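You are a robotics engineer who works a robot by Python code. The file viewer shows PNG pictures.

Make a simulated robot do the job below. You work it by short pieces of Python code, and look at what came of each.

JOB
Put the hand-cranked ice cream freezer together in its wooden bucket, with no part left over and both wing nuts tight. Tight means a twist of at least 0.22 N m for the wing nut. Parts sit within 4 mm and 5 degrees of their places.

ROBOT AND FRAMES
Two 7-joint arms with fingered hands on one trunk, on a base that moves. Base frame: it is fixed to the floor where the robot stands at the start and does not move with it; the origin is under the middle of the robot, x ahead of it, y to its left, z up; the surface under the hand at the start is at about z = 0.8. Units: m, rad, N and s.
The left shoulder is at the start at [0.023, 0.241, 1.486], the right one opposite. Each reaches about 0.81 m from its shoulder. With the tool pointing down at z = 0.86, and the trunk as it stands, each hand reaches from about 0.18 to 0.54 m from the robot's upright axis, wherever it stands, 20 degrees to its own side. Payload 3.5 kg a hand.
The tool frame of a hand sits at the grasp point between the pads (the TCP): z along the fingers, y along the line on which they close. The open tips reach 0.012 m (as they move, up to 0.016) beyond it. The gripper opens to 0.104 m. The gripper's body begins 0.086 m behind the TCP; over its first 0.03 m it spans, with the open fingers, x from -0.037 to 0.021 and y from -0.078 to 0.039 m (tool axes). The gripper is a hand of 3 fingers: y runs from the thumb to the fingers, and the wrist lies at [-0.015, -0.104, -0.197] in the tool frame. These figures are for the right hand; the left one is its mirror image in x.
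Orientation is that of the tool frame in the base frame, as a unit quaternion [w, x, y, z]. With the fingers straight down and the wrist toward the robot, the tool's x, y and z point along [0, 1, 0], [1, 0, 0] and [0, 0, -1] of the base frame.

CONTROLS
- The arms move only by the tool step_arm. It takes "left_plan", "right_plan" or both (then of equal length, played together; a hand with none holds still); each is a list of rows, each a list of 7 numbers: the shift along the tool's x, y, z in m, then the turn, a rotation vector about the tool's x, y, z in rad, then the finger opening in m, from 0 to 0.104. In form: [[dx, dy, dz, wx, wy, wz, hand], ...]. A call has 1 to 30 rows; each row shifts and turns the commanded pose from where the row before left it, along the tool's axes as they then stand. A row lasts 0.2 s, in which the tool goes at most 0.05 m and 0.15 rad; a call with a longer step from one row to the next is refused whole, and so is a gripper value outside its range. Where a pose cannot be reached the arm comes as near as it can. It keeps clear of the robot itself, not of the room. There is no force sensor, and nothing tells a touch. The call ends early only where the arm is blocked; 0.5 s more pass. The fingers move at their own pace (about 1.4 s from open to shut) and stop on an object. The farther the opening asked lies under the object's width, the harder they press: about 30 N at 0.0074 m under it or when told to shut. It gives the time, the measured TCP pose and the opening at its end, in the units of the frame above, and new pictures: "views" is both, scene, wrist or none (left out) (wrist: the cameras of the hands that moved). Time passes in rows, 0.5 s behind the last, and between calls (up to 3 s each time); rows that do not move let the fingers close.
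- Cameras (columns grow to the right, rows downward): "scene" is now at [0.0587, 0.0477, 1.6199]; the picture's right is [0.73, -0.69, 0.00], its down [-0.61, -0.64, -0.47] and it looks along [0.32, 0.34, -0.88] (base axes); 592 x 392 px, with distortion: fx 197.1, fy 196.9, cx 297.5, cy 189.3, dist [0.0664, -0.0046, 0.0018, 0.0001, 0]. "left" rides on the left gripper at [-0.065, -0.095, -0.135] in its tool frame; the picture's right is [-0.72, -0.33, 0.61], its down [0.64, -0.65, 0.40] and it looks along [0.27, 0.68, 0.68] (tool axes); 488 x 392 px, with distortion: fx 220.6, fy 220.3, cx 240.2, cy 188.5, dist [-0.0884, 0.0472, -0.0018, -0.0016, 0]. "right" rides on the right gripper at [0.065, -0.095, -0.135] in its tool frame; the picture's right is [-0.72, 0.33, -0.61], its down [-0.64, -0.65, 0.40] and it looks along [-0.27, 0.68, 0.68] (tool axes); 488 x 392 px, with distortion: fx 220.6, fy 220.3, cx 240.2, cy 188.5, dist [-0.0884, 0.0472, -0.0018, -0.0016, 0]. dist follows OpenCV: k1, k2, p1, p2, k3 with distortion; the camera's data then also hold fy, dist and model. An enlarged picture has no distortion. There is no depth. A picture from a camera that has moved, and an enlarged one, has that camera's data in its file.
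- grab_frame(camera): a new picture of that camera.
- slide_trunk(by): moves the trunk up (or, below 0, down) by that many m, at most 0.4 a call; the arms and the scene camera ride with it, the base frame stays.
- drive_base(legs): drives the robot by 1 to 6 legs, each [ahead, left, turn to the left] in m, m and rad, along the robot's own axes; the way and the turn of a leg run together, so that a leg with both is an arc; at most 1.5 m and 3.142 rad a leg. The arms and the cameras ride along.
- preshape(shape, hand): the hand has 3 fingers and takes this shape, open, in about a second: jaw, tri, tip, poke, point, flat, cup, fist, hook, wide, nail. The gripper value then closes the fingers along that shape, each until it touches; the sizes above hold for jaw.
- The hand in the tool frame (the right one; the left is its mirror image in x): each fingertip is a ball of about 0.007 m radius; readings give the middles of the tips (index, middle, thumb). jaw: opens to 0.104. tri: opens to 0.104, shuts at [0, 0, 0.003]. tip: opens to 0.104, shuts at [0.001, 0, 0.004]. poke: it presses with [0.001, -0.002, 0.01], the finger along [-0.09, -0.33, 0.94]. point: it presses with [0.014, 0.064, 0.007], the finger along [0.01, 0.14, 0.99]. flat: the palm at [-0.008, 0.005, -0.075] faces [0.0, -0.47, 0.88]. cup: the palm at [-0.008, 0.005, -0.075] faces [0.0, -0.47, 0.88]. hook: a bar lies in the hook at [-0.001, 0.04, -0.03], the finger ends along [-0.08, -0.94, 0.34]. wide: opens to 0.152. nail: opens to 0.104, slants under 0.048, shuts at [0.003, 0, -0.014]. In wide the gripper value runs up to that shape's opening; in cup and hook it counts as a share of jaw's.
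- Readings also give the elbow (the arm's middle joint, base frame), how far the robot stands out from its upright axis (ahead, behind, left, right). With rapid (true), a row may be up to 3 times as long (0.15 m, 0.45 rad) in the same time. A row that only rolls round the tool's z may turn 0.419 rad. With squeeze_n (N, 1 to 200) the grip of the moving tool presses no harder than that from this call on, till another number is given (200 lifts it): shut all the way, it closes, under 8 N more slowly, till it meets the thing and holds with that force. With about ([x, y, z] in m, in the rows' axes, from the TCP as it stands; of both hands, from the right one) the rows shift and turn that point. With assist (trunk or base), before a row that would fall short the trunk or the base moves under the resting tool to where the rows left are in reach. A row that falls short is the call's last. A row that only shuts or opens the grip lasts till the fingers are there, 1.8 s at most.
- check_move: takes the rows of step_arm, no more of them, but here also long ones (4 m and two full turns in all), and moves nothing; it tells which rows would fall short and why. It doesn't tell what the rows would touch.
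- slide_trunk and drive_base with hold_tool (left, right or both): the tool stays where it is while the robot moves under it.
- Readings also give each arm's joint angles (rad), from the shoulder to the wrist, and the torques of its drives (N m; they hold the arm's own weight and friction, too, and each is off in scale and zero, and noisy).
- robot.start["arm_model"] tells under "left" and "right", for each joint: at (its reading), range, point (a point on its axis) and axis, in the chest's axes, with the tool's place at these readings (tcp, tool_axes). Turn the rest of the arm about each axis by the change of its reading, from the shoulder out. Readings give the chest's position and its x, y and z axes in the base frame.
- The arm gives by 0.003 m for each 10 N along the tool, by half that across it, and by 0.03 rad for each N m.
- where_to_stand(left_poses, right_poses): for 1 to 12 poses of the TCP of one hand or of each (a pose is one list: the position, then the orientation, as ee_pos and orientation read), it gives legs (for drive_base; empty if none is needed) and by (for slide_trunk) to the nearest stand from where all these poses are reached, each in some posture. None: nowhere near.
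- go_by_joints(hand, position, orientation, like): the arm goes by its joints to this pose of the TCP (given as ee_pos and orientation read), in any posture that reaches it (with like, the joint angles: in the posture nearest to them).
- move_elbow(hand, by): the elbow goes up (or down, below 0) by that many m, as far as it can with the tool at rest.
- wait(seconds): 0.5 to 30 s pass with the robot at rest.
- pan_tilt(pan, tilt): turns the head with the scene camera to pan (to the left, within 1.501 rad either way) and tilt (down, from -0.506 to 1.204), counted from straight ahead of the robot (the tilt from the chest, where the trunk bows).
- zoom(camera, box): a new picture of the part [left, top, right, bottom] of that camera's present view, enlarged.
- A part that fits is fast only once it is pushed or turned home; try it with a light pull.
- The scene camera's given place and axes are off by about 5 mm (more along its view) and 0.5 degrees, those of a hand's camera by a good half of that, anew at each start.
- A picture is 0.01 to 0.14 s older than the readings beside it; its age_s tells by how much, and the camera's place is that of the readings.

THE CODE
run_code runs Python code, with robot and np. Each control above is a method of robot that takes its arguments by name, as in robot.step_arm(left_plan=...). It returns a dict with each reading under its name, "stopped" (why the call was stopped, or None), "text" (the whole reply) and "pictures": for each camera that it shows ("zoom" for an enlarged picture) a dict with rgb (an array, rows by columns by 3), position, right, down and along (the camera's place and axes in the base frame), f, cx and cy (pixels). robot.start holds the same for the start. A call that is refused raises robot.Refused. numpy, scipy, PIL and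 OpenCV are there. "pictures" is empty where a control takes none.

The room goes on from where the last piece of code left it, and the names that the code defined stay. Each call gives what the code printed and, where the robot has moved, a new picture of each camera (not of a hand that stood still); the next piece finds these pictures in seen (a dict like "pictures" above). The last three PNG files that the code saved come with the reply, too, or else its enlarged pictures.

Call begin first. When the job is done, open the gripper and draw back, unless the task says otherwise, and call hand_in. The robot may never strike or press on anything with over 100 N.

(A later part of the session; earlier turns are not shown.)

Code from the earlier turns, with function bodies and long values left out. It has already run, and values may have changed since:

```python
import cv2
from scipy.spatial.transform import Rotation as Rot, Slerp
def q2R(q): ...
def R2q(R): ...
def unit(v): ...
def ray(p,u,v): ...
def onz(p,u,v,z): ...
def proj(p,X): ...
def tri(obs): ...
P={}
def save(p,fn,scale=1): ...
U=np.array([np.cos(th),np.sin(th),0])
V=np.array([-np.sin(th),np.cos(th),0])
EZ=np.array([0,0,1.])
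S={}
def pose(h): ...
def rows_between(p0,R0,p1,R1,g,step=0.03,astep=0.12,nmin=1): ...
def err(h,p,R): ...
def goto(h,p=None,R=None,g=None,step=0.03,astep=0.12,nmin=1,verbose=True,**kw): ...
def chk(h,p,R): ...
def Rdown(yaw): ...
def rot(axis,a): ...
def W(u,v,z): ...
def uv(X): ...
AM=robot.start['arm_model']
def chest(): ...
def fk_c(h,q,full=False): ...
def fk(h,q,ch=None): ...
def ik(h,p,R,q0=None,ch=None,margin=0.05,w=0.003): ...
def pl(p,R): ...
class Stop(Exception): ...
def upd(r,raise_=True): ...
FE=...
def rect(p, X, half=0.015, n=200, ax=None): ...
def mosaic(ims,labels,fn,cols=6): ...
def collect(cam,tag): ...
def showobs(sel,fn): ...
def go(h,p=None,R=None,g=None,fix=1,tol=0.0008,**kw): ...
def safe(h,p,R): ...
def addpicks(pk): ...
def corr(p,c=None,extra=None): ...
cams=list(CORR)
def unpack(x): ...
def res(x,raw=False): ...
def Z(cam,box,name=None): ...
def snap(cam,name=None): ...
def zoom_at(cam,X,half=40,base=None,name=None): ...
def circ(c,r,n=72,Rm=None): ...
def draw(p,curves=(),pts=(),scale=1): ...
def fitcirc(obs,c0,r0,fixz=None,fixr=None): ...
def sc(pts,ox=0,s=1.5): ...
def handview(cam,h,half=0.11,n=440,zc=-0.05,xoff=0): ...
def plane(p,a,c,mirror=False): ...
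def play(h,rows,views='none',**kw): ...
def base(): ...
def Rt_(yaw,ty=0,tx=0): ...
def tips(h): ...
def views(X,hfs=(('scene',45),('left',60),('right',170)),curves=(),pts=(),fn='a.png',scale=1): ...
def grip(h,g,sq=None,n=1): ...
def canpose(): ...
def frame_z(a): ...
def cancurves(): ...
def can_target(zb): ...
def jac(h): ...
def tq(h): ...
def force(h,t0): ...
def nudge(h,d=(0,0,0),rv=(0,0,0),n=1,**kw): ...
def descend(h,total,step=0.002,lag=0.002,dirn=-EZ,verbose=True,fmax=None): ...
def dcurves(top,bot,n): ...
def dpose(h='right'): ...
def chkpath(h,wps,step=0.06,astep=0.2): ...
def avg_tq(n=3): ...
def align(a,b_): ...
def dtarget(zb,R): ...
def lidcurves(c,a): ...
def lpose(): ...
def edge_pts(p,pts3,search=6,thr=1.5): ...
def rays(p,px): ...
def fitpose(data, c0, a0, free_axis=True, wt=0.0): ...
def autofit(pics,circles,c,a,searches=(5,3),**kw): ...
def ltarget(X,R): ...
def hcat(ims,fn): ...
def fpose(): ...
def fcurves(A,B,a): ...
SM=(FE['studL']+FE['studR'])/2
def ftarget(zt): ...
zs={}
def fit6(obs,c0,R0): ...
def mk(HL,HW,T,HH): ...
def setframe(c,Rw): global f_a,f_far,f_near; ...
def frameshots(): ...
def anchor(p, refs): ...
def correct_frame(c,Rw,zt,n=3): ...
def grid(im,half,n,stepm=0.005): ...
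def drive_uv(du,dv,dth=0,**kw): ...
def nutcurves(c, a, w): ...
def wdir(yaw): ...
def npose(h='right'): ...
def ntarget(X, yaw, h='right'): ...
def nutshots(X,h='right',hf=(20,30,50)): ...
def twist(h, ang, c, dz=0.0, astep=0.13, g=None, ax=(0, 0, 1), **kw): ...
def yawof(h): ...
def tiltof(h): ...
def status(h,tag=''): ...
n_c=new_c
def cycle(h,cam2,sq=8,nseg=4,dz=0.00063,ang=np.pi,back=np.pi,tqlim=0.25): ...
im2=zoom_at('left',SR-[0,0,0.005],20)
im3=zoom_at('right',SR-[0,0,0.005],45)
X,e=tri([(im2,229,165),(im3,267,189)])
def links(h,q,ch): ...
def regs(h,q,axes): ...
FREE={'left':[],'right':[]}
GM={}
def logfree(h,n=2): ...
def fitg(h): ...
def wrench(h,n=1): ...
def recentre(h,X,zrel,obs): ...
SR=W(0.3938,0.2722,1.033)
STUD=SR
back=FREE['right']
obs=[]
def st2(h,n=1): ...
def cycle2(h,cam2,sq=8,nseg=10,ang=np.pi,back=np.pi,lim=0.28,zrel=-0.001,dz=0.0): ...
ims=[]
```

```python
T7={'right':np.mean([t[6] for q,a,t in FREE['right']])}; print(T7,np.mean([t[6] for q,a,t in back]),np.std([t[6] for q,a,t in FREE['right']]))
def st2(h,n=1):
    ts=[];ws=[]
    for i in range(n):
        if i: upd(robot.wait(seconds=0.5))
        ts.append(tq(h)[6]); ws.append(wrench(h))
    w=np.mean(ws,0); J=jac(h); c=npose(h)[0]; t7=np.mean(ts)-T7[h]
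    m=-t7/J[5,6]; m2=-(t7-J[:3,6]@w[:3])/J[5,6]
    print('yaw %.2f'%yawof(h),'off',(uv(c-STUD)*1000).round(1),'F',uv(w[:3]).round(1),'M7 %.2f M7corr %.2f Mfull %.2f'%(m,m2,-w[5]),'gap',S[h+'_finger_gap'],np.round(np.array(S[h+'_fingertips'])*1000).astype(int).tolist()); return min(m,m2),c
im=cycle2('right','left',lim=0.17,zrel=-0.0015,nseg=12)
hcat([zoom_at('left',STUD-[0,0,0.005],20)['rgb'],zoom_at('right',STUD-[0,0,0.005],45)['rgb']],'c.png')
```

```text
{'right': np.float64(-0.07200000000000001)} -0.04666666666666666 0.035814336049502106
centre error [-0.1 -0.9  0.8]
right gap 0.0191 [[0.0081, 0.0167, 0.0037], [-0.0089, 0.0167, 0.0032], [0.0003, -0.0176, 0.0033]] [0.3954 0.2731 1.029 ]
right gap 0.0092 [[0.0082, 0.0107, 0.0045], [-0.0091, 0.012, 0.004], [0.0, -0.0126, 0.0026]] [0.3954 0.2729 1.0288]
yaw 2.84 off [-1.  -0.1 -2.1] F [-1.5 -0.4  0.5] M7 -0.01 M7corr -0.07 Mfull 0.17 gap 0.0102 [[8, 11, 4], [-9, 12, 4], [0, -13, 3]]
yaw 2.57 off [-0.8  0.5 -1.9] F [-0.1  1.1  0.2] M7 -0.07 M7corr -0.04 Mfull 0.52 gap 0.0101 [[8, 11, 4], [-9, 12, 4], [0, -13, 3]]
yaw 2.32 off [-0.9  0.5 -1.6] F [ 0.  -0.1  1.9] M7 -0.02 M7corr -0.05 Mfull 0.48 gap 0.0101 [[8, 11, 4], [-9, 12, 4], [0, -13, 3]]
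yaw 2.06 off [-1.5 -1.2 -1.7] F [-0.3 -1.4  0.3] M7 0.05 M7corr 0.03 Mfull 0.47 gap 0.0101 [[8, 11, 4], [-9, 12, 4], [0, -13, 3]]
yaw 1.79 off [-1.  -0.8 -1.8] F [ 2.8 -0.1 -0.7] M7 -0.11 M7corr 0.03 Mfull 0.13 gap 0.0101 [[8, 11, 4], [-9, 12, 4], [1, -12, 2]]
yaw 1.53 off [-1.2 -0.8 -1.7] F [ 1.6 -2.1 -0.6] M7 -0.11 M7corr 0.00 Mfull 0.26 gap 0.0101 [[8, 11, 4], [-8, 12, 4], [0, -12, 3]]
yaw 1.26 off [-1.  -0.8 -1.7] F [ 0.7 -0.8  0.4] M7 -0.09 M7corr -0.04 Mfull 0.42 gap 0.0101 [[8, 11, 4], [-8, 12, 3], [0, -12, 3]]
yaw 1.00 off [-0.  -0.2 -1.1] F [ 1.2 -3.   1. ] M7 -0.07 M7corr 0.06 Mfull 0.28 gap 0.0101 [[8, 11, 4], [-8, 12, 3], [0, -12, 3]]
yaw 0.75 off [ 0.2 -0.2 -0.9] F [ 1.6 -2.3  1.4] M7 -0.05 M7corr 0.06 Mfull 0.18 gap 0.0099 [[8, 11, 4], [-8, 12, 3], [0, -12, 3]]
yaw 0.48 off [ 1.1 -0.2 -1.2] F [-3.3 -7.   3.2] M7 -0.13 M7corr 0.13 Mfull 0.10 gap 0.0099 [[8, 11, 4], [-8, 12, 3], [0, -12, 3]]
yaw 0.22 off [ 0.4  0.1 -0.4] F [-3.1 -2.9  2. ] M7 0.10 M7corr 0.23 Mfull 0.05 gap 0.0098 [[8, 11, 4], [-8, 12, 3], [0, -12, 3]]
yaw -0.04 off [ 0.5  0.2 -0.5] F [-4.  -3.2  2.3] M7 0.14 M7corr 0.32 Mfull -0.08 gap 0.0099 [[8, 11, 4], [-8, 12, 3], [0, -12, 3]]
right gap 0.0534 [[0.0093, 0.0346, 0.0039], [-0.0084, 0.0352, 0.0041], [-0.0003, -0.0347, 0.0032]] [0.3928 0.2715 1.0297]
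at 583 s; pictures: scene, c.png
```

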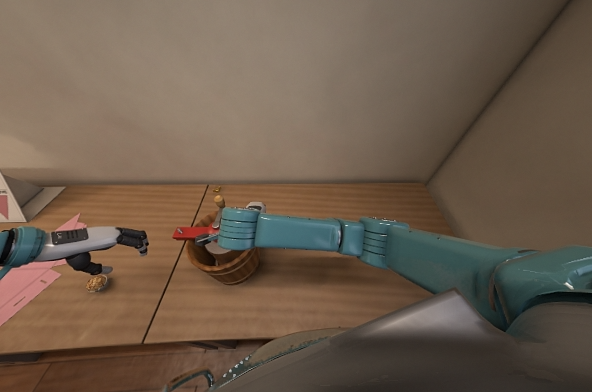

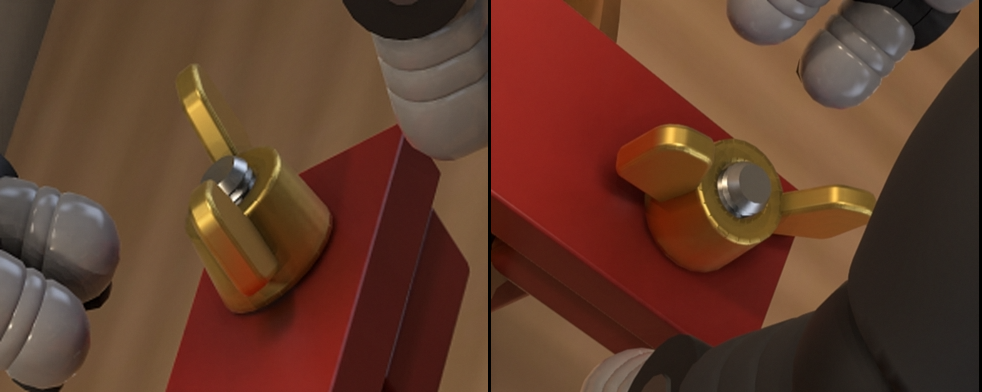

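```python
obs=[]
for k in range(3): twist('right',-np.pi/3-0.02,n_c,astep=0.145); obs.append(npose()[0])
e=np.mean(obs,0)-(STUD+[0,0,-0.001]); print((uv(e)*1000).round(1)); nudge('right',-0.8*e)
twist('right',0.06,n_c); print('free'); st2('right',3)
grip('right',0.02); grip('right',0.004,sq=18); st2('right',3)
ims=[zoom_at('left',STUD-[0,0,0.005],20)['rgb']]
for k in range(8):
    twist('right',0.1,n_c); m,c=st2('right',3); ims.append(zoom_at('left',STUD-[0,0,0.005],20)['rgb'])
    if m>0.38: break
mosaic([cv2.resize(i,None,fx=0.7,fy=0.7) for i in ims],[str(i) for i in range(len(ims))],'c.png',5)
```

```text
[ 0.2 -0.   0. ]
free
yaw 3.10 off [ 0.5 -1.2 -0.7] F [-3.1 -2.4  1.8] M7 0.00 M7corr -0.18 Mfull 0.18 gap 0.0535 [[9, 35, 4], [-8, 35, 4], [0, -35, 3]]
right gap 0.0195 [[0.0078, 0.0173, 0.004], [-0.0086, 0.0178, 0.0043], [-0.0002, -0.0171, 0.0038]] [0.3959 0.2718 1.0295]
right gap 0.01 [[0.0082, 0.0102, 0.0041], [-0.0081, 0.0126, 0.0042], [0.0006, -0.0098, 0.0029]] [0.3958 0.2713 1.029 ]
yaw 3.10 off [ 0.4 -1.7 -1.1] F [-2.6 -0.8  3.6] M7 0.01 M7corr -0.11 Mfull 0.21 gap 0.0099 [[8, 10, 4], [-8, 13, 4], [1, -10, 3]]
yaw 3.00 off [ 0.1 -1.3 -1.1] F [-2.1 -0.8  1.6] M7 -0.06 M7corr -0.16 Mfull 0.30 gap 0.009 [[9, 10, 4], [-9, 12, 4], [0, -11, 2]]
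yaw 2.90 off [ 0.3 -1.2 -1. ] F [-1.3 -2.5  1.6] M7 -0.05 M7corr -0.20 Mfull 0.30 gap 0.0092 [[9, 10, 3], [-8, 13, 4], [0, -10, 2]]
yaw 2.81 off [ 0.9 -2.6 -0.7] F [-2.  -1.3  1.4] M7 -0.08 M7corr -0.20 Mfull 0.34 gap 0.0084 [[9, 10, 4], [-8, 13, 4], [0, -10, 2]]
yaw 2.70 off [ 0.6 -0.7 -2.2] F [-1.3  0.2 -0.5] M7 -0.13 M7corr -0.16 Mfull 0.36 gap 0.0092 [[9, 10, 3], [-9, 12, 4], [0, -10, 2]]
yaw 2.60 off [ 0.5 -0.8 -2.1] F [-0.  -1.2  1. ] M7 -0.06 M7corr -0.10 Mfull 0.39 gap 0.0092 [[9, 10, 3], [-9, 12, 4], [0, -10, 2]]
yaw 2.50 off [ 0.3 -0.9 -2.1] F [ 0.3 -1.9  1. ] M7 -0.07 M7corr -0.12 Mfull 0.37 gap 0.0092 [[9, 10, 3], [-9, 12, 4], [0, -10, 2]]
yaw 2.40 off [ 0.2 -1.1 -2. ] F [ 0.8 -1.1  0.1] M7 -0.10 M7corr -0.09 Mfull 0.42 gap 0.0099 [[9, 10, 4], [-10, 12, 3], [0, -10, 2]]
yaw 2.30 off [-0.1 -1.  -2. ] F [ 1.9 -1.5 -0.1] M7 -0.10 M7corr -0.04 Mfull 0.32 gap 0.0096 [[9, 10, 4], [-10, 12, 3], [0, -10, 2]]
at 608 s; pictures: scene, right, c.png
```

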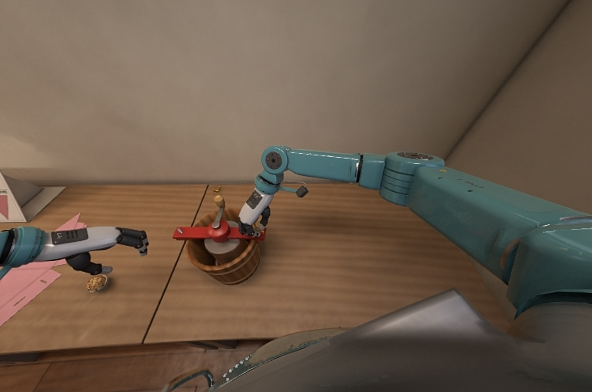

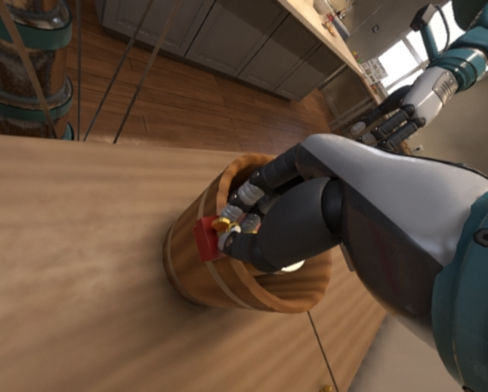

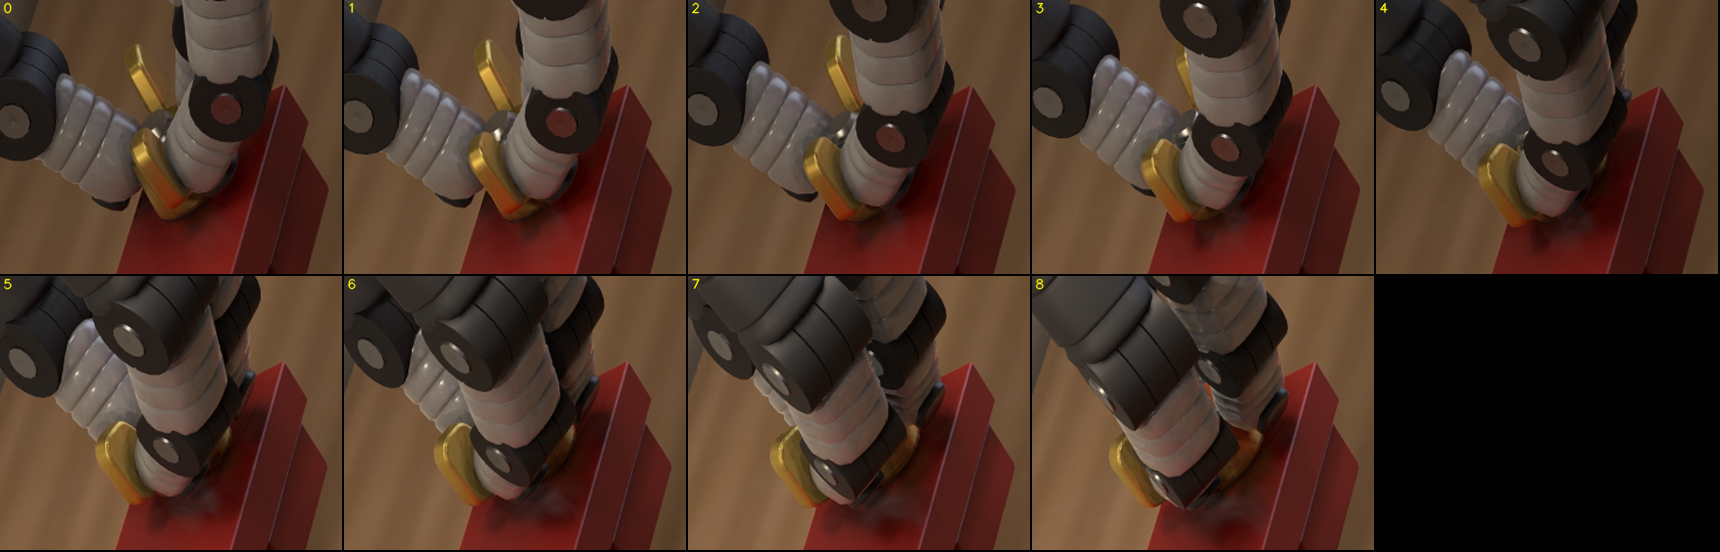

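```python
ims=[]
for k in range(12):
    if yawof('right')<0.0: break
    twist('right',0.195,n_c); m,c=st2('right',2); ims.append(zoom_at('right',STUD-[0,0,0.005],45)['rgb'])
    if m>0.33: break
mosaic([cv2.resize(i,None,fx=0.55,fy=0.55) for i in ims],[str(i) for i in range(len(ims))],'c.png',6)
```

```text
yaw 2.11 off [-1.6 -1.2 -2.9] F [ 2.3 -0.2 -1. ] M7 -0.11 M7corr 0.00 Mfull 0.33 gap 0.0096 [[9, 10, 4], [-10, 12, 3], [0, -10, 2]]
yaw 1.91 off [-1.4 -0.6 -2.7] F [ 4.2 -1.2 -1.6] M7 -0.22 M7corr -0.01 Mfull 0.11 gap 0.0091 [[9, 9, 2], [-9, 12, 3], [0, -11, 2]]
yaw 1.72 off [-1.2 -2.  -0.7] F [ 3.2 -3.2 -0.6] M7 -0.10 M7corr 0.08 Mfull 0.20 gap 0.0088 [[9, 9, 2], [-9, 12, 3], [-1, -10, 2]]
yaw 1.52 off [-1.2 -1.8 -0.6] F [ 3.6 -3.4 -1.2] M7 -0.09 M7corr 0.14 Mfull 0.11 gap 0.0088 [[9, 9, 2], [-9, 11, 4], [-1, -10, 2]]
yaw 1.32 off [-1.3 -0.5 -2. ] F [ 2.5 -4.1  0.8] M7 -0.12 M7corr 0.08 Mfull 0.25 gap 0.0088 [[9, 9, 2], [-9, 11, 4], [-1, -10, 2]]
yaw 1.13 off [-1.  -0.4 -2. ] F [ 1.5 -4.7 -0.3] M7 -0.15 M7corr 0.05 Mfull 0.15 gap 0.0088 [[9, 9, 2], [-9, 11, 4], [0, -10, 2]]
yaw 0.93 off [-0.8 -0.2 -1.9] F [ 0.3 -6.3  1.7] M7 -0.06 M7corr 0.17 Mfull 0.23 gap 0.0087 [[9, 9, 2], [-9, 11, 4], [0, -10, 4]]
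yaw 0.74 off [-0.  -0.7 -1.8] F [-0.6 -5.8  1. ] M7 -0.12 M7corr 0.10 Mfull 0.11 gap 0.0077 [[9, 10, 4], [-8, 12, 4], [1, -10, 3]]
yaw 0.55 off [-0.2 -0.3 -1.7] F [-1.1 -7.8  2.3] M7 -0.19 M7corr 0.13 Mfull -0.02 gap 0.0079 [[9, 10, 4], [-8, 12, 4], [0, -11, 2]]
yaw 0.35 off [-0.4 -0.4 -1.4] F [-4.1 -9.2  2.8] M7 -0.12 M7corr 0.27 Mfull -0.12 gap 0.0079 [[9, 10, 4], [-8, 12, 4], [0, -11, 2]]
yaw 0.16 off [ 1.6 -0.6 -2.1] F [-4.5 -9.4  4.1] M7 -0.13 M7corr 0.29 Mfull -0.17 gap 0.008 [[9, 10, 4], [-8, 12, 3], [1, -12, 3]]
yaw -0.04 off [ 1.8 -0.5 -2. ] F [-6.  -9.3  2. ] M7 -0.11 M7corr 0.37 Mfull -0.37 gap 0.0079 [[9, 10, 4], [-8, 12, 4], [0, -11, 3]]
at 624 s; pictures: scene, right, c.png
```

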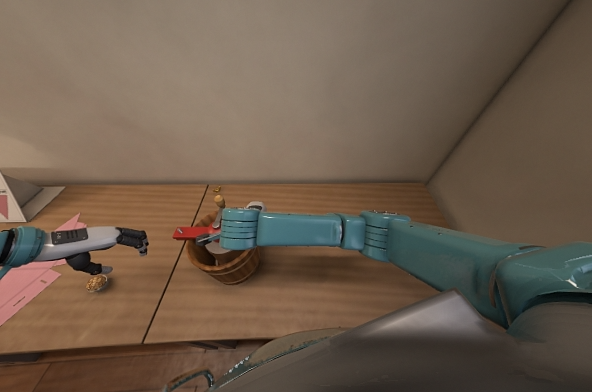

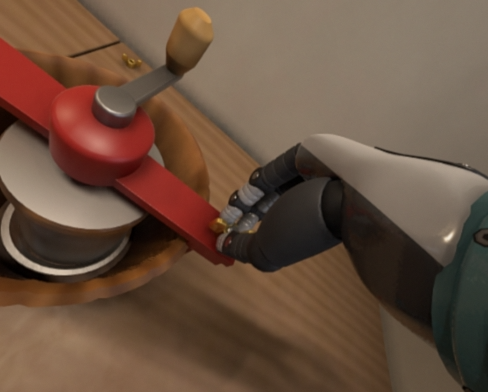

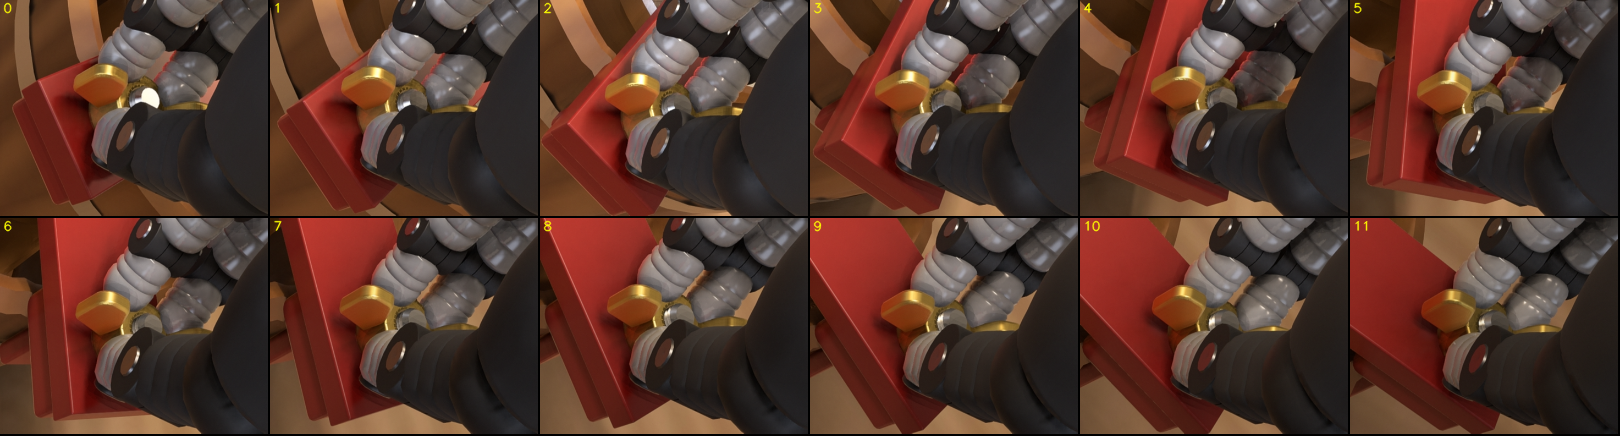

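```python
def mtq(h,n=5):
    T=[]
    for i in range(n): upd(robot.wait(seconds=0.5)); T.append(tq(h))
    return np.mean(T,0)
t1=mtq('right'); grip('right',0.056,sq=200); t0=mtq('right')
J=jac('right'); print('dtau',(t1-t0).round(2)); w=1/np.array([.3,.3,.2,.15,.05,.05,.04]); print('wrench',np.linalg.lstsq(J.T*w[:,None],(t1-t0)*w,rcond=None)[0].round(2))
print(S['right_joint angles'],uv(S['right_elbow']))
a=zoom_at('left',STUD-[0,0,0.005],20); b=zoom_at('right',STUD-[0,0,0.005],45)
X,e=tri([(a,230,172),(b,257,190)]); print(uv(X),e)
hcat([draw(a,scale=1.6),draw(b,scale=1.6)],'c.png')
```

```text
right gap 0.0542 [[0.0095, 0.0352, 0.0039], [-0.0084, 0.0351, 0.0039], [-0.0005, -0.0348, 0.0028]] [0.3939 0.2686 1.0286]
dtau [-0.49  2.17  0.03 -1.11 -0.1  -1.04 -0.12]
wrench [ 1.89 -3.15 -0.46 -0.21 -0.   -0.15]
[0.738, 0.129, -1.241, 1.759, 0.068, -1.876, 1.538] [ 0.301  -0.015   1.1743]
[0.3927 0.2727 1.0327] [0.0002, 0.0002]
at 631 s; pictures: scene, right, c.png
```

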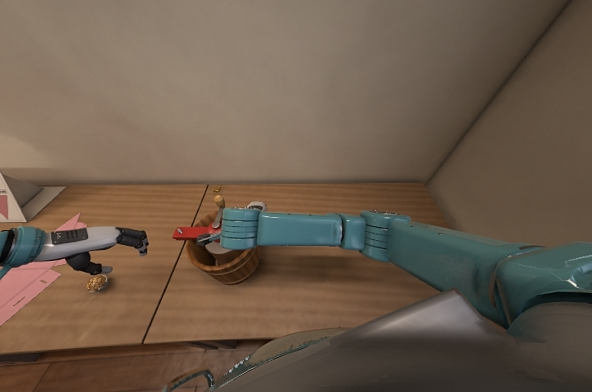

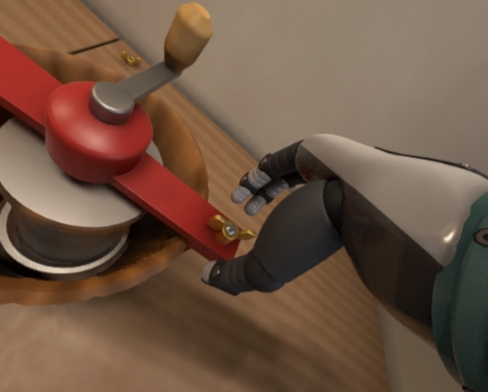

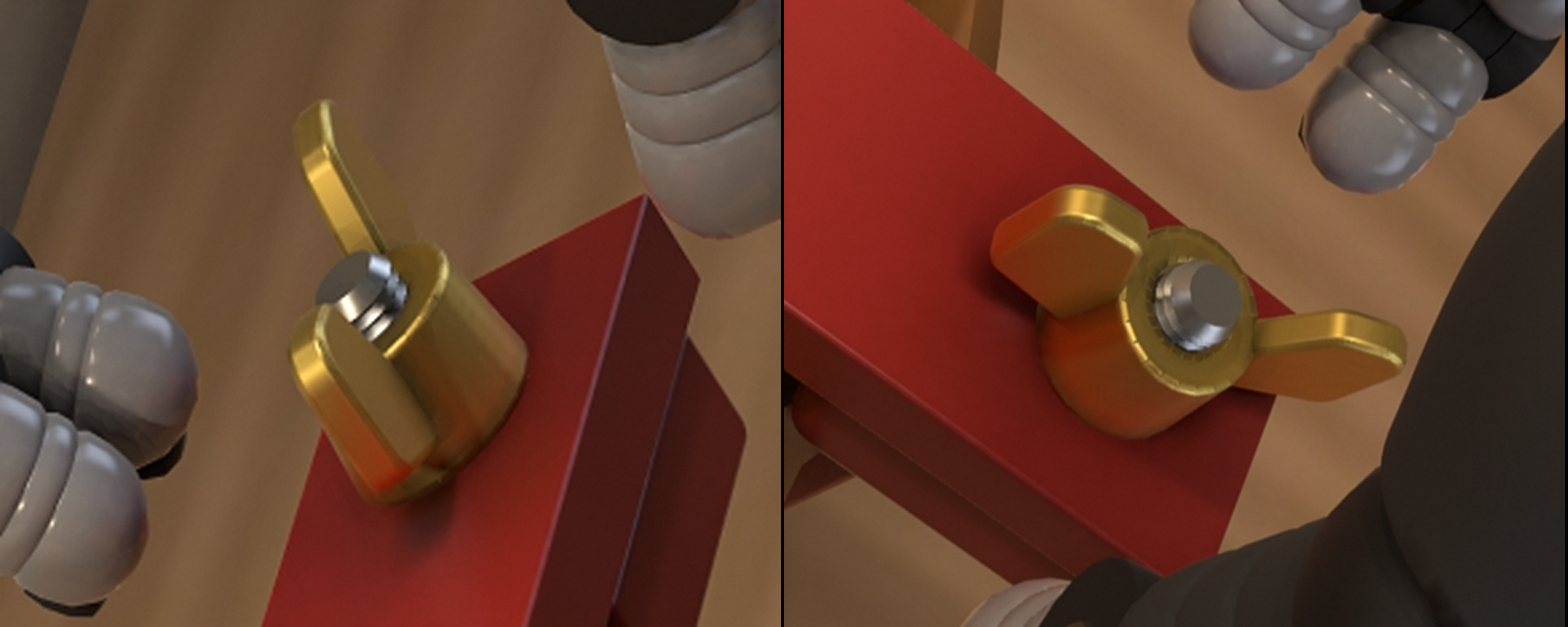

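```python
BOX={'right':[190,195,270,259],'left':[218,195,298,259]}
def wingpos(h):
    p=Z(h,BOX[h]); im=np.array(p['rgb']).astype(np.uint8); hsv=cv2.cvtColor(im,cv2.COLOR_RGB2HSV)
    m=((hsv[...,0]>=9)&(hsv[...,0]<=28)&(hsv[...,1]>190)&(hsv[...,2]>70)).astype(np.uint8)
    m=cv2.morphologyEx(m,cv2.MORPH_OPEN,np.ones((5,5),np.uint8)); n,lab,st,cen=cv2.connectedComponentsWithStats(m)
    if n<2: return im,None
    i=1+np.argmax(st[1:,4]); return im,(st[i,0],st[i,1],cen[i].round(0).tolist())
def st3(h,n=2):
    ts=[]
    for i in range(n):
        if i: upd(robot.wait(seconds=0.5))
        ts.append(tq(h))
    t=np.mean(ts,0); J=jac(h); m=-(t[6]-T7[h])/J[5,6]; im,wp=wingpos(h)
    print('yaw %.2f'%yawof(h),'off',(uv(npose(h)[0]-STUD)*1000).round(1),'M7 %.2f'%m,'t56',t[4:6].round(2),'gap',S[h+'_finger_gap'],np.round(np.array(S[h+'_fingertips'])*1000).astype(int).tolist(),wp); return m,im
def windback(h,ang,zrel=-0.001):
    obs=[]
    for k in range(4): twist(h,-ang/4,n_c,astep=0.145); obs.append(npose(h)[0])
    e=np.mean(obs,0)-(STUD+[0,0,zrel]); print('centre error',(uv(e)*1000).round(1),'elbow',uv(S[h+'_elbow']).round(2),S[h+'_joint angles'])
    if np.linalg.norm(e)>0.0007: nudge(h,-0.8*e)
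def runon(h,total,step=0.2,lim=0.3):
    ims=[]; a=0; hit=False
    while a<total-1e-6:
        d=min(step,total-a); twist(h,d,n_c); a+=d; m,im=st3(h); ims.append(im)
        if m>lim: hit=True; break
    mosaic([cv2.resize(i,None,fx=0.42,fy=0.42) for i in ims],[str(i) for i in range(len(ims))],'c.png',8); return hit
STUD=W(0.3933,0.2722,1.033)
windback('right',np.pi)
grip('right',0.02); grip('right',0.004,sq=14); st3('right')
print(runon('right',np.pi))
```

```text
centre error [ 1.5 -2.5 -0.4] elbow [0.36 0.05 1.29] [1.21, 0.002, -1.447, 0.796, 1.801, -1.653, -2.002]
right gap 0.0193 [[0.0083, 0.0176, 0.0037], [-0.0088, 0.0171, 0.0038], [-0.0002, -0.0191, 0.0033]] [0.3953 0.2728 1.0285]
right gap 0.0089 [[0.0086, 0.0114, 0.0036], [-0.0088, 0.0123, 0.0044], [0.0003, -0.0115, 0.0027]] [0.3955 0.2723 1.028 ]
yaw 3.10 off [ 1.3 -1.1 -2.4] M7 -0.05 t56 [ 0.42 -0.06] gap 0.0088 [[9, 11, 4], [-9, 12, 4], [0, -12, 3]] (np.int32(122), np.int32(141), [171.0, 183.0])
yaw 2.90 off [ 0.8 -1.1 -1.9] M7 0.02 t56 [ 0.63 -0.32] gap 0.0078 [[9, 10, 5], [-8, 12, 5], [-1, -12, 3]] (np.int32(120), np.int32(157), [167.0, 196.0])
yaw 2.70 off [-0.5 -1.1 -1.7] M7 -0.04 t56 [0.33 0.01] gap 0.0073 [[9, 10, 5], [-8, 12, 5], [1, -12, 3]] (np.int32(120), np.int32(152), [169.0, 193.0])
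yaw 2.51 off [-0.5 -1.4 -1.9] M7 -0.02 t56 [0.1  0.24] gap 0.008 [[9, 8, 4], [-8, 12, 5], [-1, -10, 4]] (np.int32(123), np.int32(156), [173.0, 195.0])
yaw 2.31 off [-0.8 -1.3 -1.9] M7 -0.02 t56 [0.22 0.4 ] gap 0.0081 [[9, 8, 4], [-8, 12, 5], [-1, -10, 4]] (np.int32(124), np.int32(161), [173.0, 198.0])
yaw 2.10 off [-1.8 -1.5 -2.4] M7 -0.03 t56 [-0.22  0.54] gap 0.008 [[9, 9, 4], [-8, 12, 5], [-1, -11, 3]] (np.int32(126), np.int32(171), [174.0, 205.0])
yaw 1.90 off [-2.1 -1.2 -2.1] M7 0.07 t56 [-0.4   0.57] gap 0.0077 [[8, 10, 4], [-8, 12, 5], [-3, -11, 3]] (np.int32(126), np.int32(191), [179.0, 212.0])
yaw 1.70 off [-1.1 -0.6 -0.8] M7 0.07 t56 [-0.62  0.4 ] gap 0.0076 [[9, 9, 4], [-9, 13, 4], [-1, -12, 3]] (np.int32(125), np.int32(197), [179.0, 218.0])
yaw 1.51 off [-0.9 -0.3 -0.8] M7 0.06 t56 [-0.67  0.23] gap 0.0084 [[8, 8, 4], [-6, 13, 4], [-1, -11, 2]] (np.int32(124), np.int32(211), [172.0, 229.0])
yaw 1.31 off [-2.  -0.1 -0.4] M7 0.10 t56 [-0.8  -0.06] gap 0.0081 [[8, 8, 4], [-7, 14, 4], [-1, -11, 2]] (np.int32(125), np.int32(217), [168.0, 233.0])
yaw 1.11 off [-2.1  1.5  0. ] M7 0.03 t56 [-1.06 -0.66] gap 0.0081 [[8, 8, 5], [-8, 14, 6], [2, -10, 2]] (np.int32(130), np.int32(218), [145.0, 235.0])
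yaw 0.91 off [-2.2  1.7 -0.6] M7 0.02 t56 [-1.15 -1.1 ] gap 0.0073 [[8, 8, 2], [-7, 15, 5], [-1, -9, 3]] (np.int32(138), np.int32(228), [158.0, 254.0])
yaw 0.71 off [-2.8  2.4  0.9] M7 -0.02 t56 [-1.22 -1.58] gap 0.0072 [[9, 7, 4], [-9, 16, 6], [-2, -10, 3]] (np.int32(141), np.int32(238), [163.0, 262.0])
yaw 0.52 off [-2.3  3.3  0.6] M7 0.00 t56 [-1.02 -1.89] gap 0.007 [[8, 8, 4], [-9, 16, 6], [-2, -10, 3]] (np.int32(143), np.int32(218), [168.0, 258.0])
yaw 0.32 off [-0.8  3.7 -0.5] M7 0.09 t56 [-1.23 -2.1 ] gap 0.0071 [[8, 7, 4], [-9, 16, 6], [-2, -11, 2]] (np.int32(145), np.int32(212), [177.0, 262.0])
yaw 0.12 off [-0.7  3.4 -0.3] M7 0.12 t56 [-1.29 -2.53] gap 0.0068 [[8, 7, 3], [-9, 16, 6], [-3, -12, 3]] (np.int32(146), np.int32(211), [186.0, 262.0])
yaw -0.03 off [-1.   0.8 -0.5] M7 0.11 t56 [-1.33 -1.88] gap 0.0084 [[8, 3, 1], [-7, 15, 5], [-3, -12, 1]] (np.int32(143), np.int32(213), [184.0, 263.0])
False
at 663 s; pictures: scene, right, c.png
```

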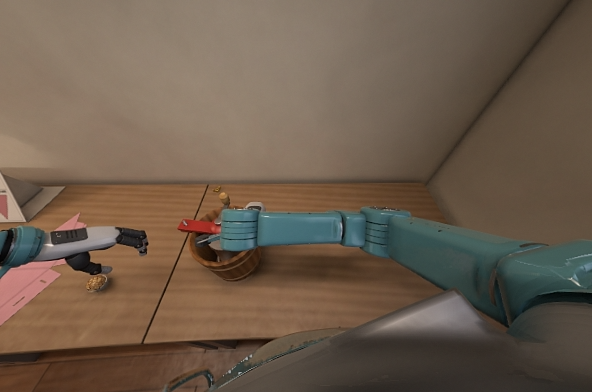

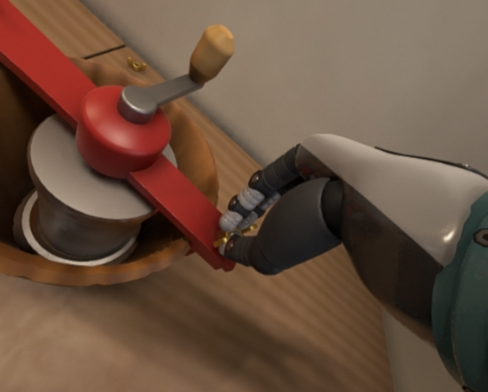

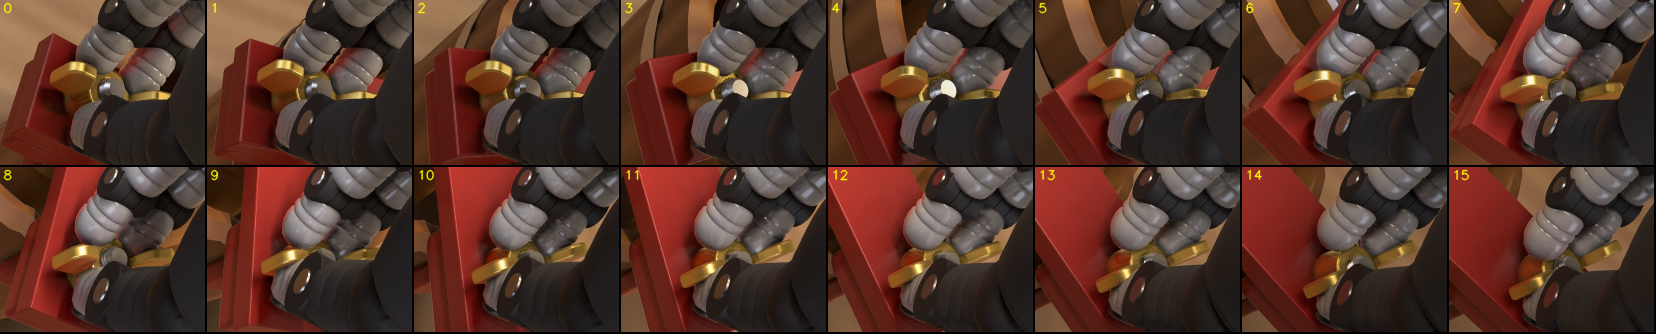

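```python
t1=mtq('right',6); p1=pose('right'); J=jac('right'); a1=zoom_at('left',STUD-[0,0,0.005],20)
grip('right',0.056,sq=200); t0=mtq('right',6); p0=pose('right')
def solvew(J,dt,tilt=0.15):
    w=1/np.array([.35,.35,.25,.2,.06,.06,.04]); A=J.T*w[:,None]; out=[]
    for s in (10,tilt,0.03):
        pri=np.zeros((2,6)); pri[0,3]=pri[1,4]=1/s
        M=np.vstack([A,pri]); x=np.linalg.lstsq(M,np.r_[dt*w,0,0],rcond=None)[0]; sd=np.sqrt(np.linalg.inv(M.T@M)[5,5])
        print('  F',uv(x[:3]).round(1),'Mxy',uv(x[3:])[:2].round(2),'clockwise twist %.2f +- %.2f'%(-x[5],sd),'res',((A@x)-dt*w).round(1))
print('dtau',(t1-t0).round(2),'spring back',(uv(p0[0]-p1[0])*1000).round(1),Rot.from_matrix(p0[1]@p1[1].T).as_rotvec()); solvew(J,t1-t0)
a=zoom_at('left',STUD-[0,0,0.005],20); b=zoom_at('right',STUD-[0,0,0.005],45)
hcat([a1['rgb'],a['rgb'],b['rgb']],'c.png')
views(SM,(('scene',70),('left',110)))
```

```text
right gap 0.0556 [[0.0092, 0.0348, 0.0033], [-0.0087, 0.0353, 0.0034], [-0.0003, -0.0363, 0.0022]] [0.3914 0.27   1.0289]
dtau [ 0.26  3.62  0.54 -1.53 -0.57 -1.52  0.12] spring back [ 0.6 -2.  -0.9] [-0.0056 -0.0007 -0.0144]
  F [ 2.1 -6.2  0.3] Mxy [ 0.07 -0.07] clockwise twist 0.33 +- 0.15 res [-0.1 -0.   0.1 -0.  -0.  -0.  -0. ]
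  F [ 2.3 -5.9  0.3] Mxy [ 0.01 -0.03] clockwise twist 0.36 +- 0.08 res [ 0.  -0.1  0.3 -0.1  0.1 -0.  -0. ]
  F [ 2.4 -5.9  0.4] Mxy [ 0. -0.] clockwise twist 0.36 +- 0.05 res [ 0.1 -0.1  0.4 -0.2  0.1 -0.  -0.1]
at 670 s; pictures: scene, right, c.png, a.png
```

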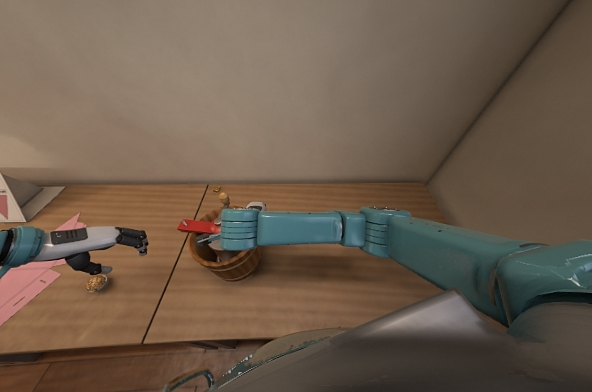

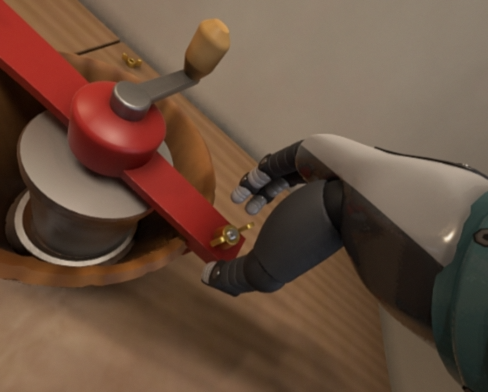

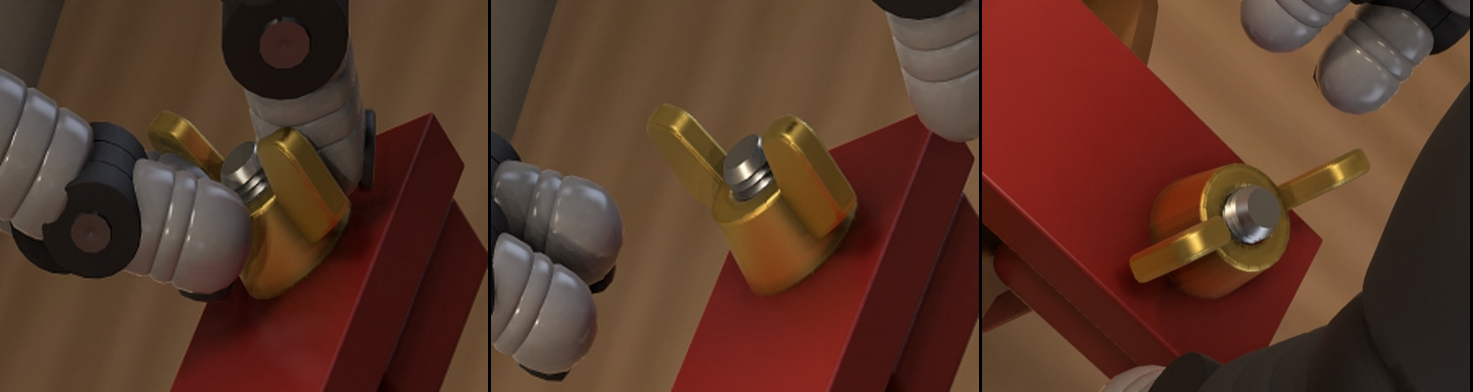

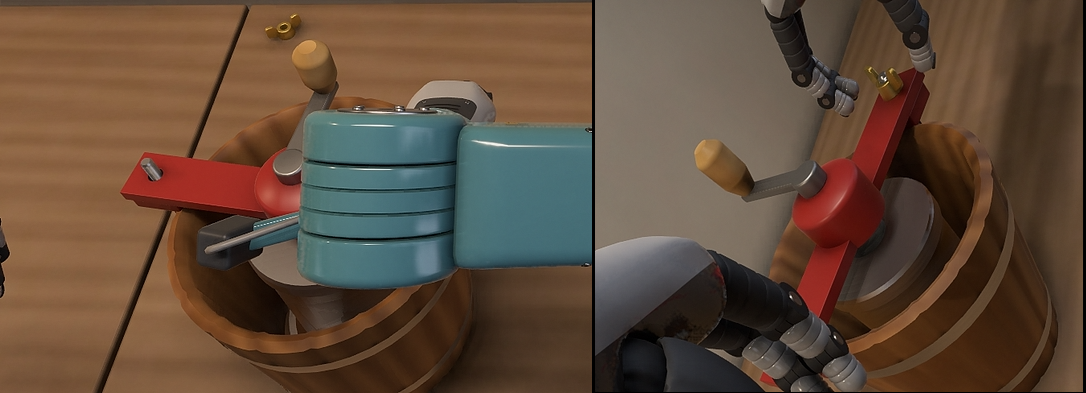

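```python
nudge('right',EZ*0.09,n=5)
for h,w,R in (('right',W(0.44,0.10,1.11),Rt_(0.9)),('left',W(0.30,0.66,1.09),Rt_(-0.5))):
    c=chkpath(h,[(w,R)]); print(c)
    if c.startswith('every'): go(h,w,R,fix=0)
upd(robot.wait(seconds=0.5))
views(W(0.41,0.39,1.02),(('scene',70),('left',110),('right',90)),fn='b.png')
for c,f in zip(cams,(20,30,30)): zs[c]=zoom_at(c,W(0.425,0.498,1.03),f)
hcat([zs[c]['rgb'] for c in cams if zs[c]],'a.png')
```

```text
every row is in reach n=5
right uvz [0.4391 0.1011 1.1088] err mm [-0.9  1.1 -1.2] rot [-0.003  0.005  0.006] gap 0.0559 elbow [ 0.33 -0.26  1.34]
every row is in reach n=2
left uvz [0.3023 0.6591 1.0897] err mm [ 2.3 -0.9 -0.3] rot [-0.003  0.    -0.   ] gap 0.051 elbow [-0.05  0.69  1.36]
at 676 s; pictures: scene, right, left, b.png, a.png
```

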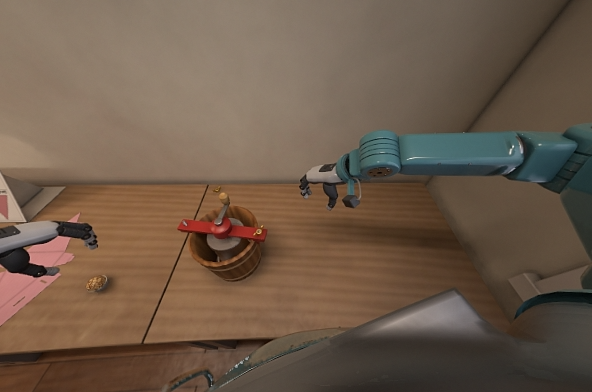

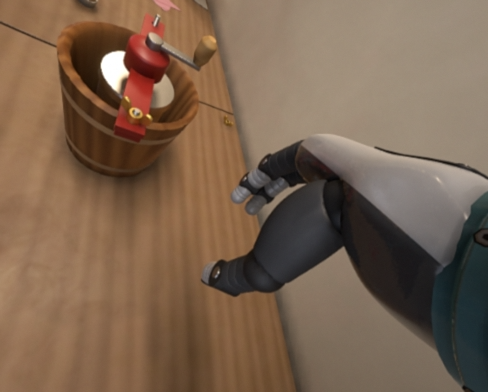

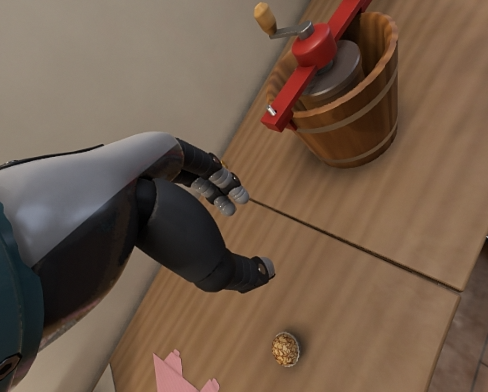

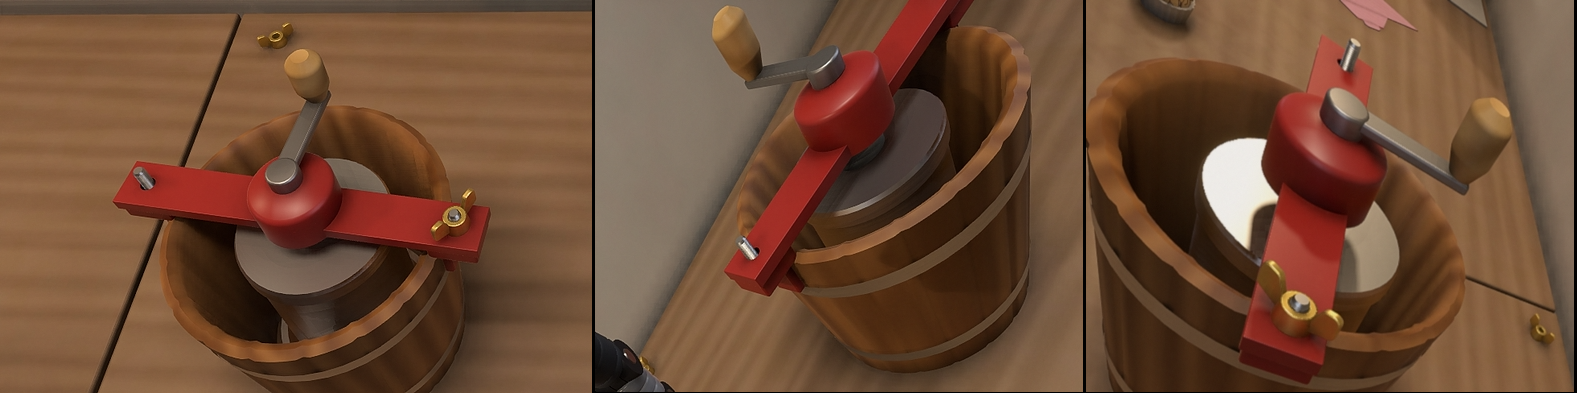

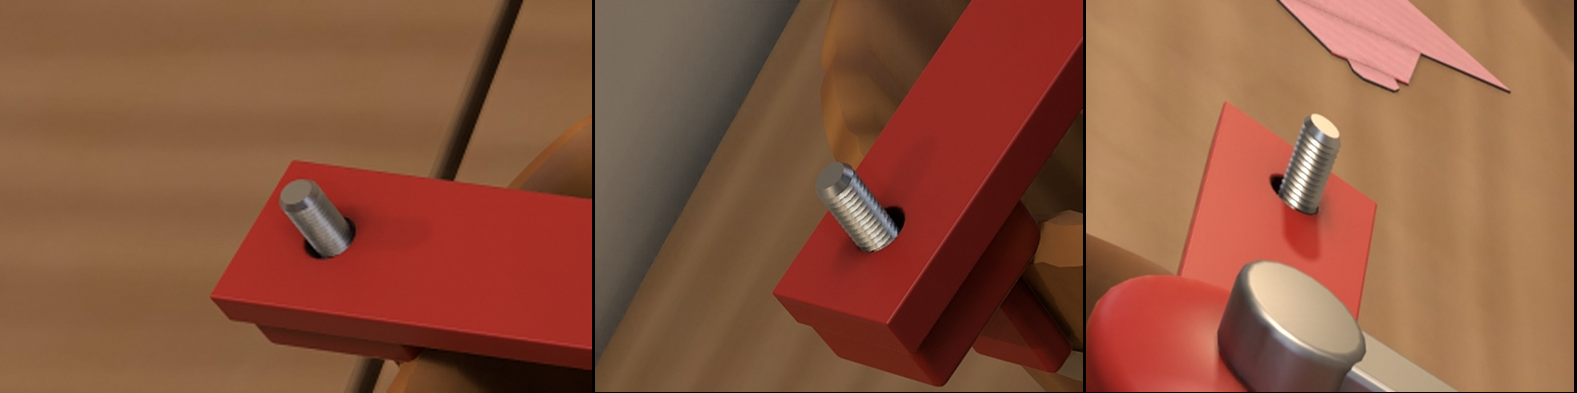

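```python
SL,e=tri([(zs['scene'],299,193),(zs['left'],238,177),(zs['right'],238,127)]); print(uv(SL),e)
go('right',W(0.42,0.02,1.13),Rt_(0.9),fix=0); go('left',W(0.30,0.68,1.13),Rt_(-0.1),fix=0)
drive_uv(0.0,0.118,-0.66)
upd(robot.pan_tilt(pan=0.4,tilt=0.85)); print(S['left_joint angles'],uv(S['left_elbow']),uv(S['right_elbow']))
NL=FE['nutL'].copy()
views(NL,(('scene',25),('left',40)),pts=[NL])
```

```text
[0.4242 0.4955 1.0323] [0.0004, 0.0007, 0.0008]
right uvz [0.4188 0.019  1.1307] err mm [-1.2 -1.   0.7] rot [-0.002  0.    -0.   ] gap 0.0559 elbow [ 0.26 -0.33  1.37]
left uvz [0.2992 0.6795 1.1321] err mm [-0.8 -0.5  2.1] rot [-0.002  0.001  0.   ] gap 0.051 elbow [-0.08  0.69  1.37]
[-0.0006  0.2675 -0.348 ] [0.5639 0.4982 1.1312] [ 0.2509 -0.0954  1.1308]
[1.23, 1.426, -1.386, 1.785, 1.539, -0.766, -0.089] [0.2721 0.7382 1.3757] [-0.0871 -0.271   1.3721]
at 683 s; pictures: scene, right, left, a.png
```

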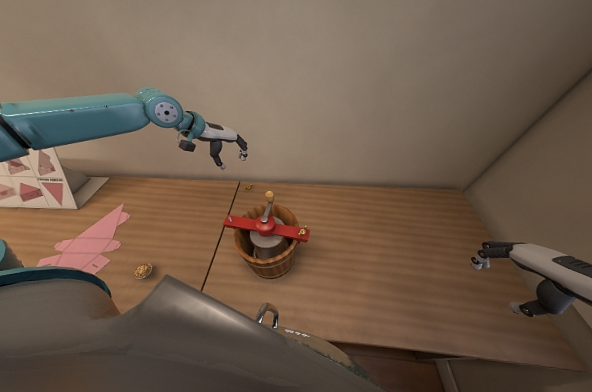

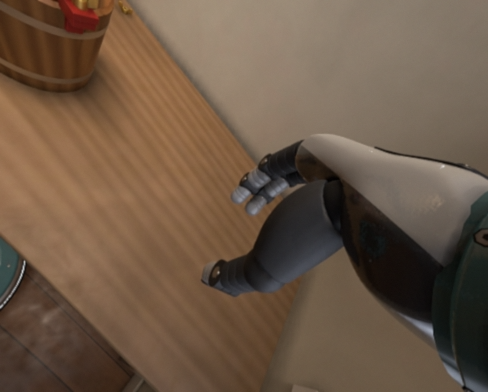

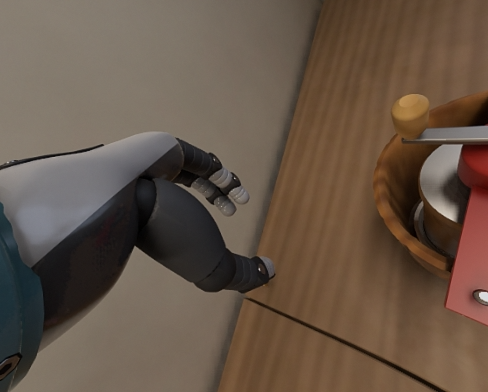

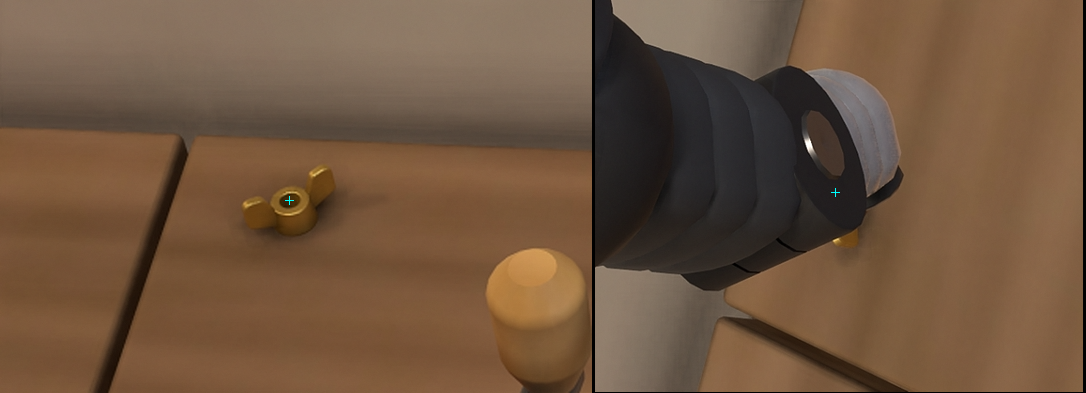

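```python
ps=P['v_scene']; a,b=onz(ps,254,201,0.8226),onz(ps,322,170,0.8226); wd=unit(b-a); nyaw=np.arctan2(wd@V,wd@U); print(uv(a),uv(b),nyaw,uv(onz(ps,290,201,0.8138)))
go('left',W(0.60,0.60,1.08),Rt_(0.3),fix=0)
r=upd(robot.slide_trunk(by=-0.16,hold_tool='left')); print(uv(S['chest position']),uv(pose('left')[0]),uv(pose('right')[0]),S['left_joint angles'],uv(S['left_elbow']))
Rn=Rt_(nyaw+np.pi/2); gp=np.array([NL[0],NL[1],0.812])-Rn[:,1]*0.0013
print(chkpath('left',[(gp+[-0.02,0,0.10],Rn),(gp+[0,0,0.04],Rn),(gp-[0,0,0.002],Rn)]))
q,e1,e2=ik('left',gp,Rn); print(q,e1,e2,[uv(x).round(3) for x in fk('left',q)[2]])
```

```text
[0.7306 0.5615 0.8226] [0.7493 0.5372 0.8226] -0.9131440492944356 [0.7391 0.5501 0.8138]
left uvz [0.601  0.6013 1.0808] err mm [1.  1.3 0.8] rot [ 0.002 -0.005  0.003] gap 0.051 elbow [0.28 0.74 1.36]
[0.0357 0.2556 1.2367] [0.6006 0.6014 1.0806] [ 0.251  -0.0951  0.9716] [1.623, 1.546, -1.379, 1.923, 1.065, -1.365, 1.047] [0.2726 0.7472 1.2392]
every row is in reach n=7
[ 1.2048  0.7283 -1.5091  0.7839  0.786  -0.9311  1.4375] 0.00015440073982453625 0.00036352066195907446 [array([0.113, 0.412, 1.235]), array([0.135, 0.475, 1.235]), array([0.213, 0.512, 1.204]), array([0.402, 0.57 , 1.126]), array([0.487, 0.565, 1.087]), array([0.646, 0.498, 1.009]), array([0.672, 0.518, 0.965])]
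at 688 s; pictures: scene, right, left
```

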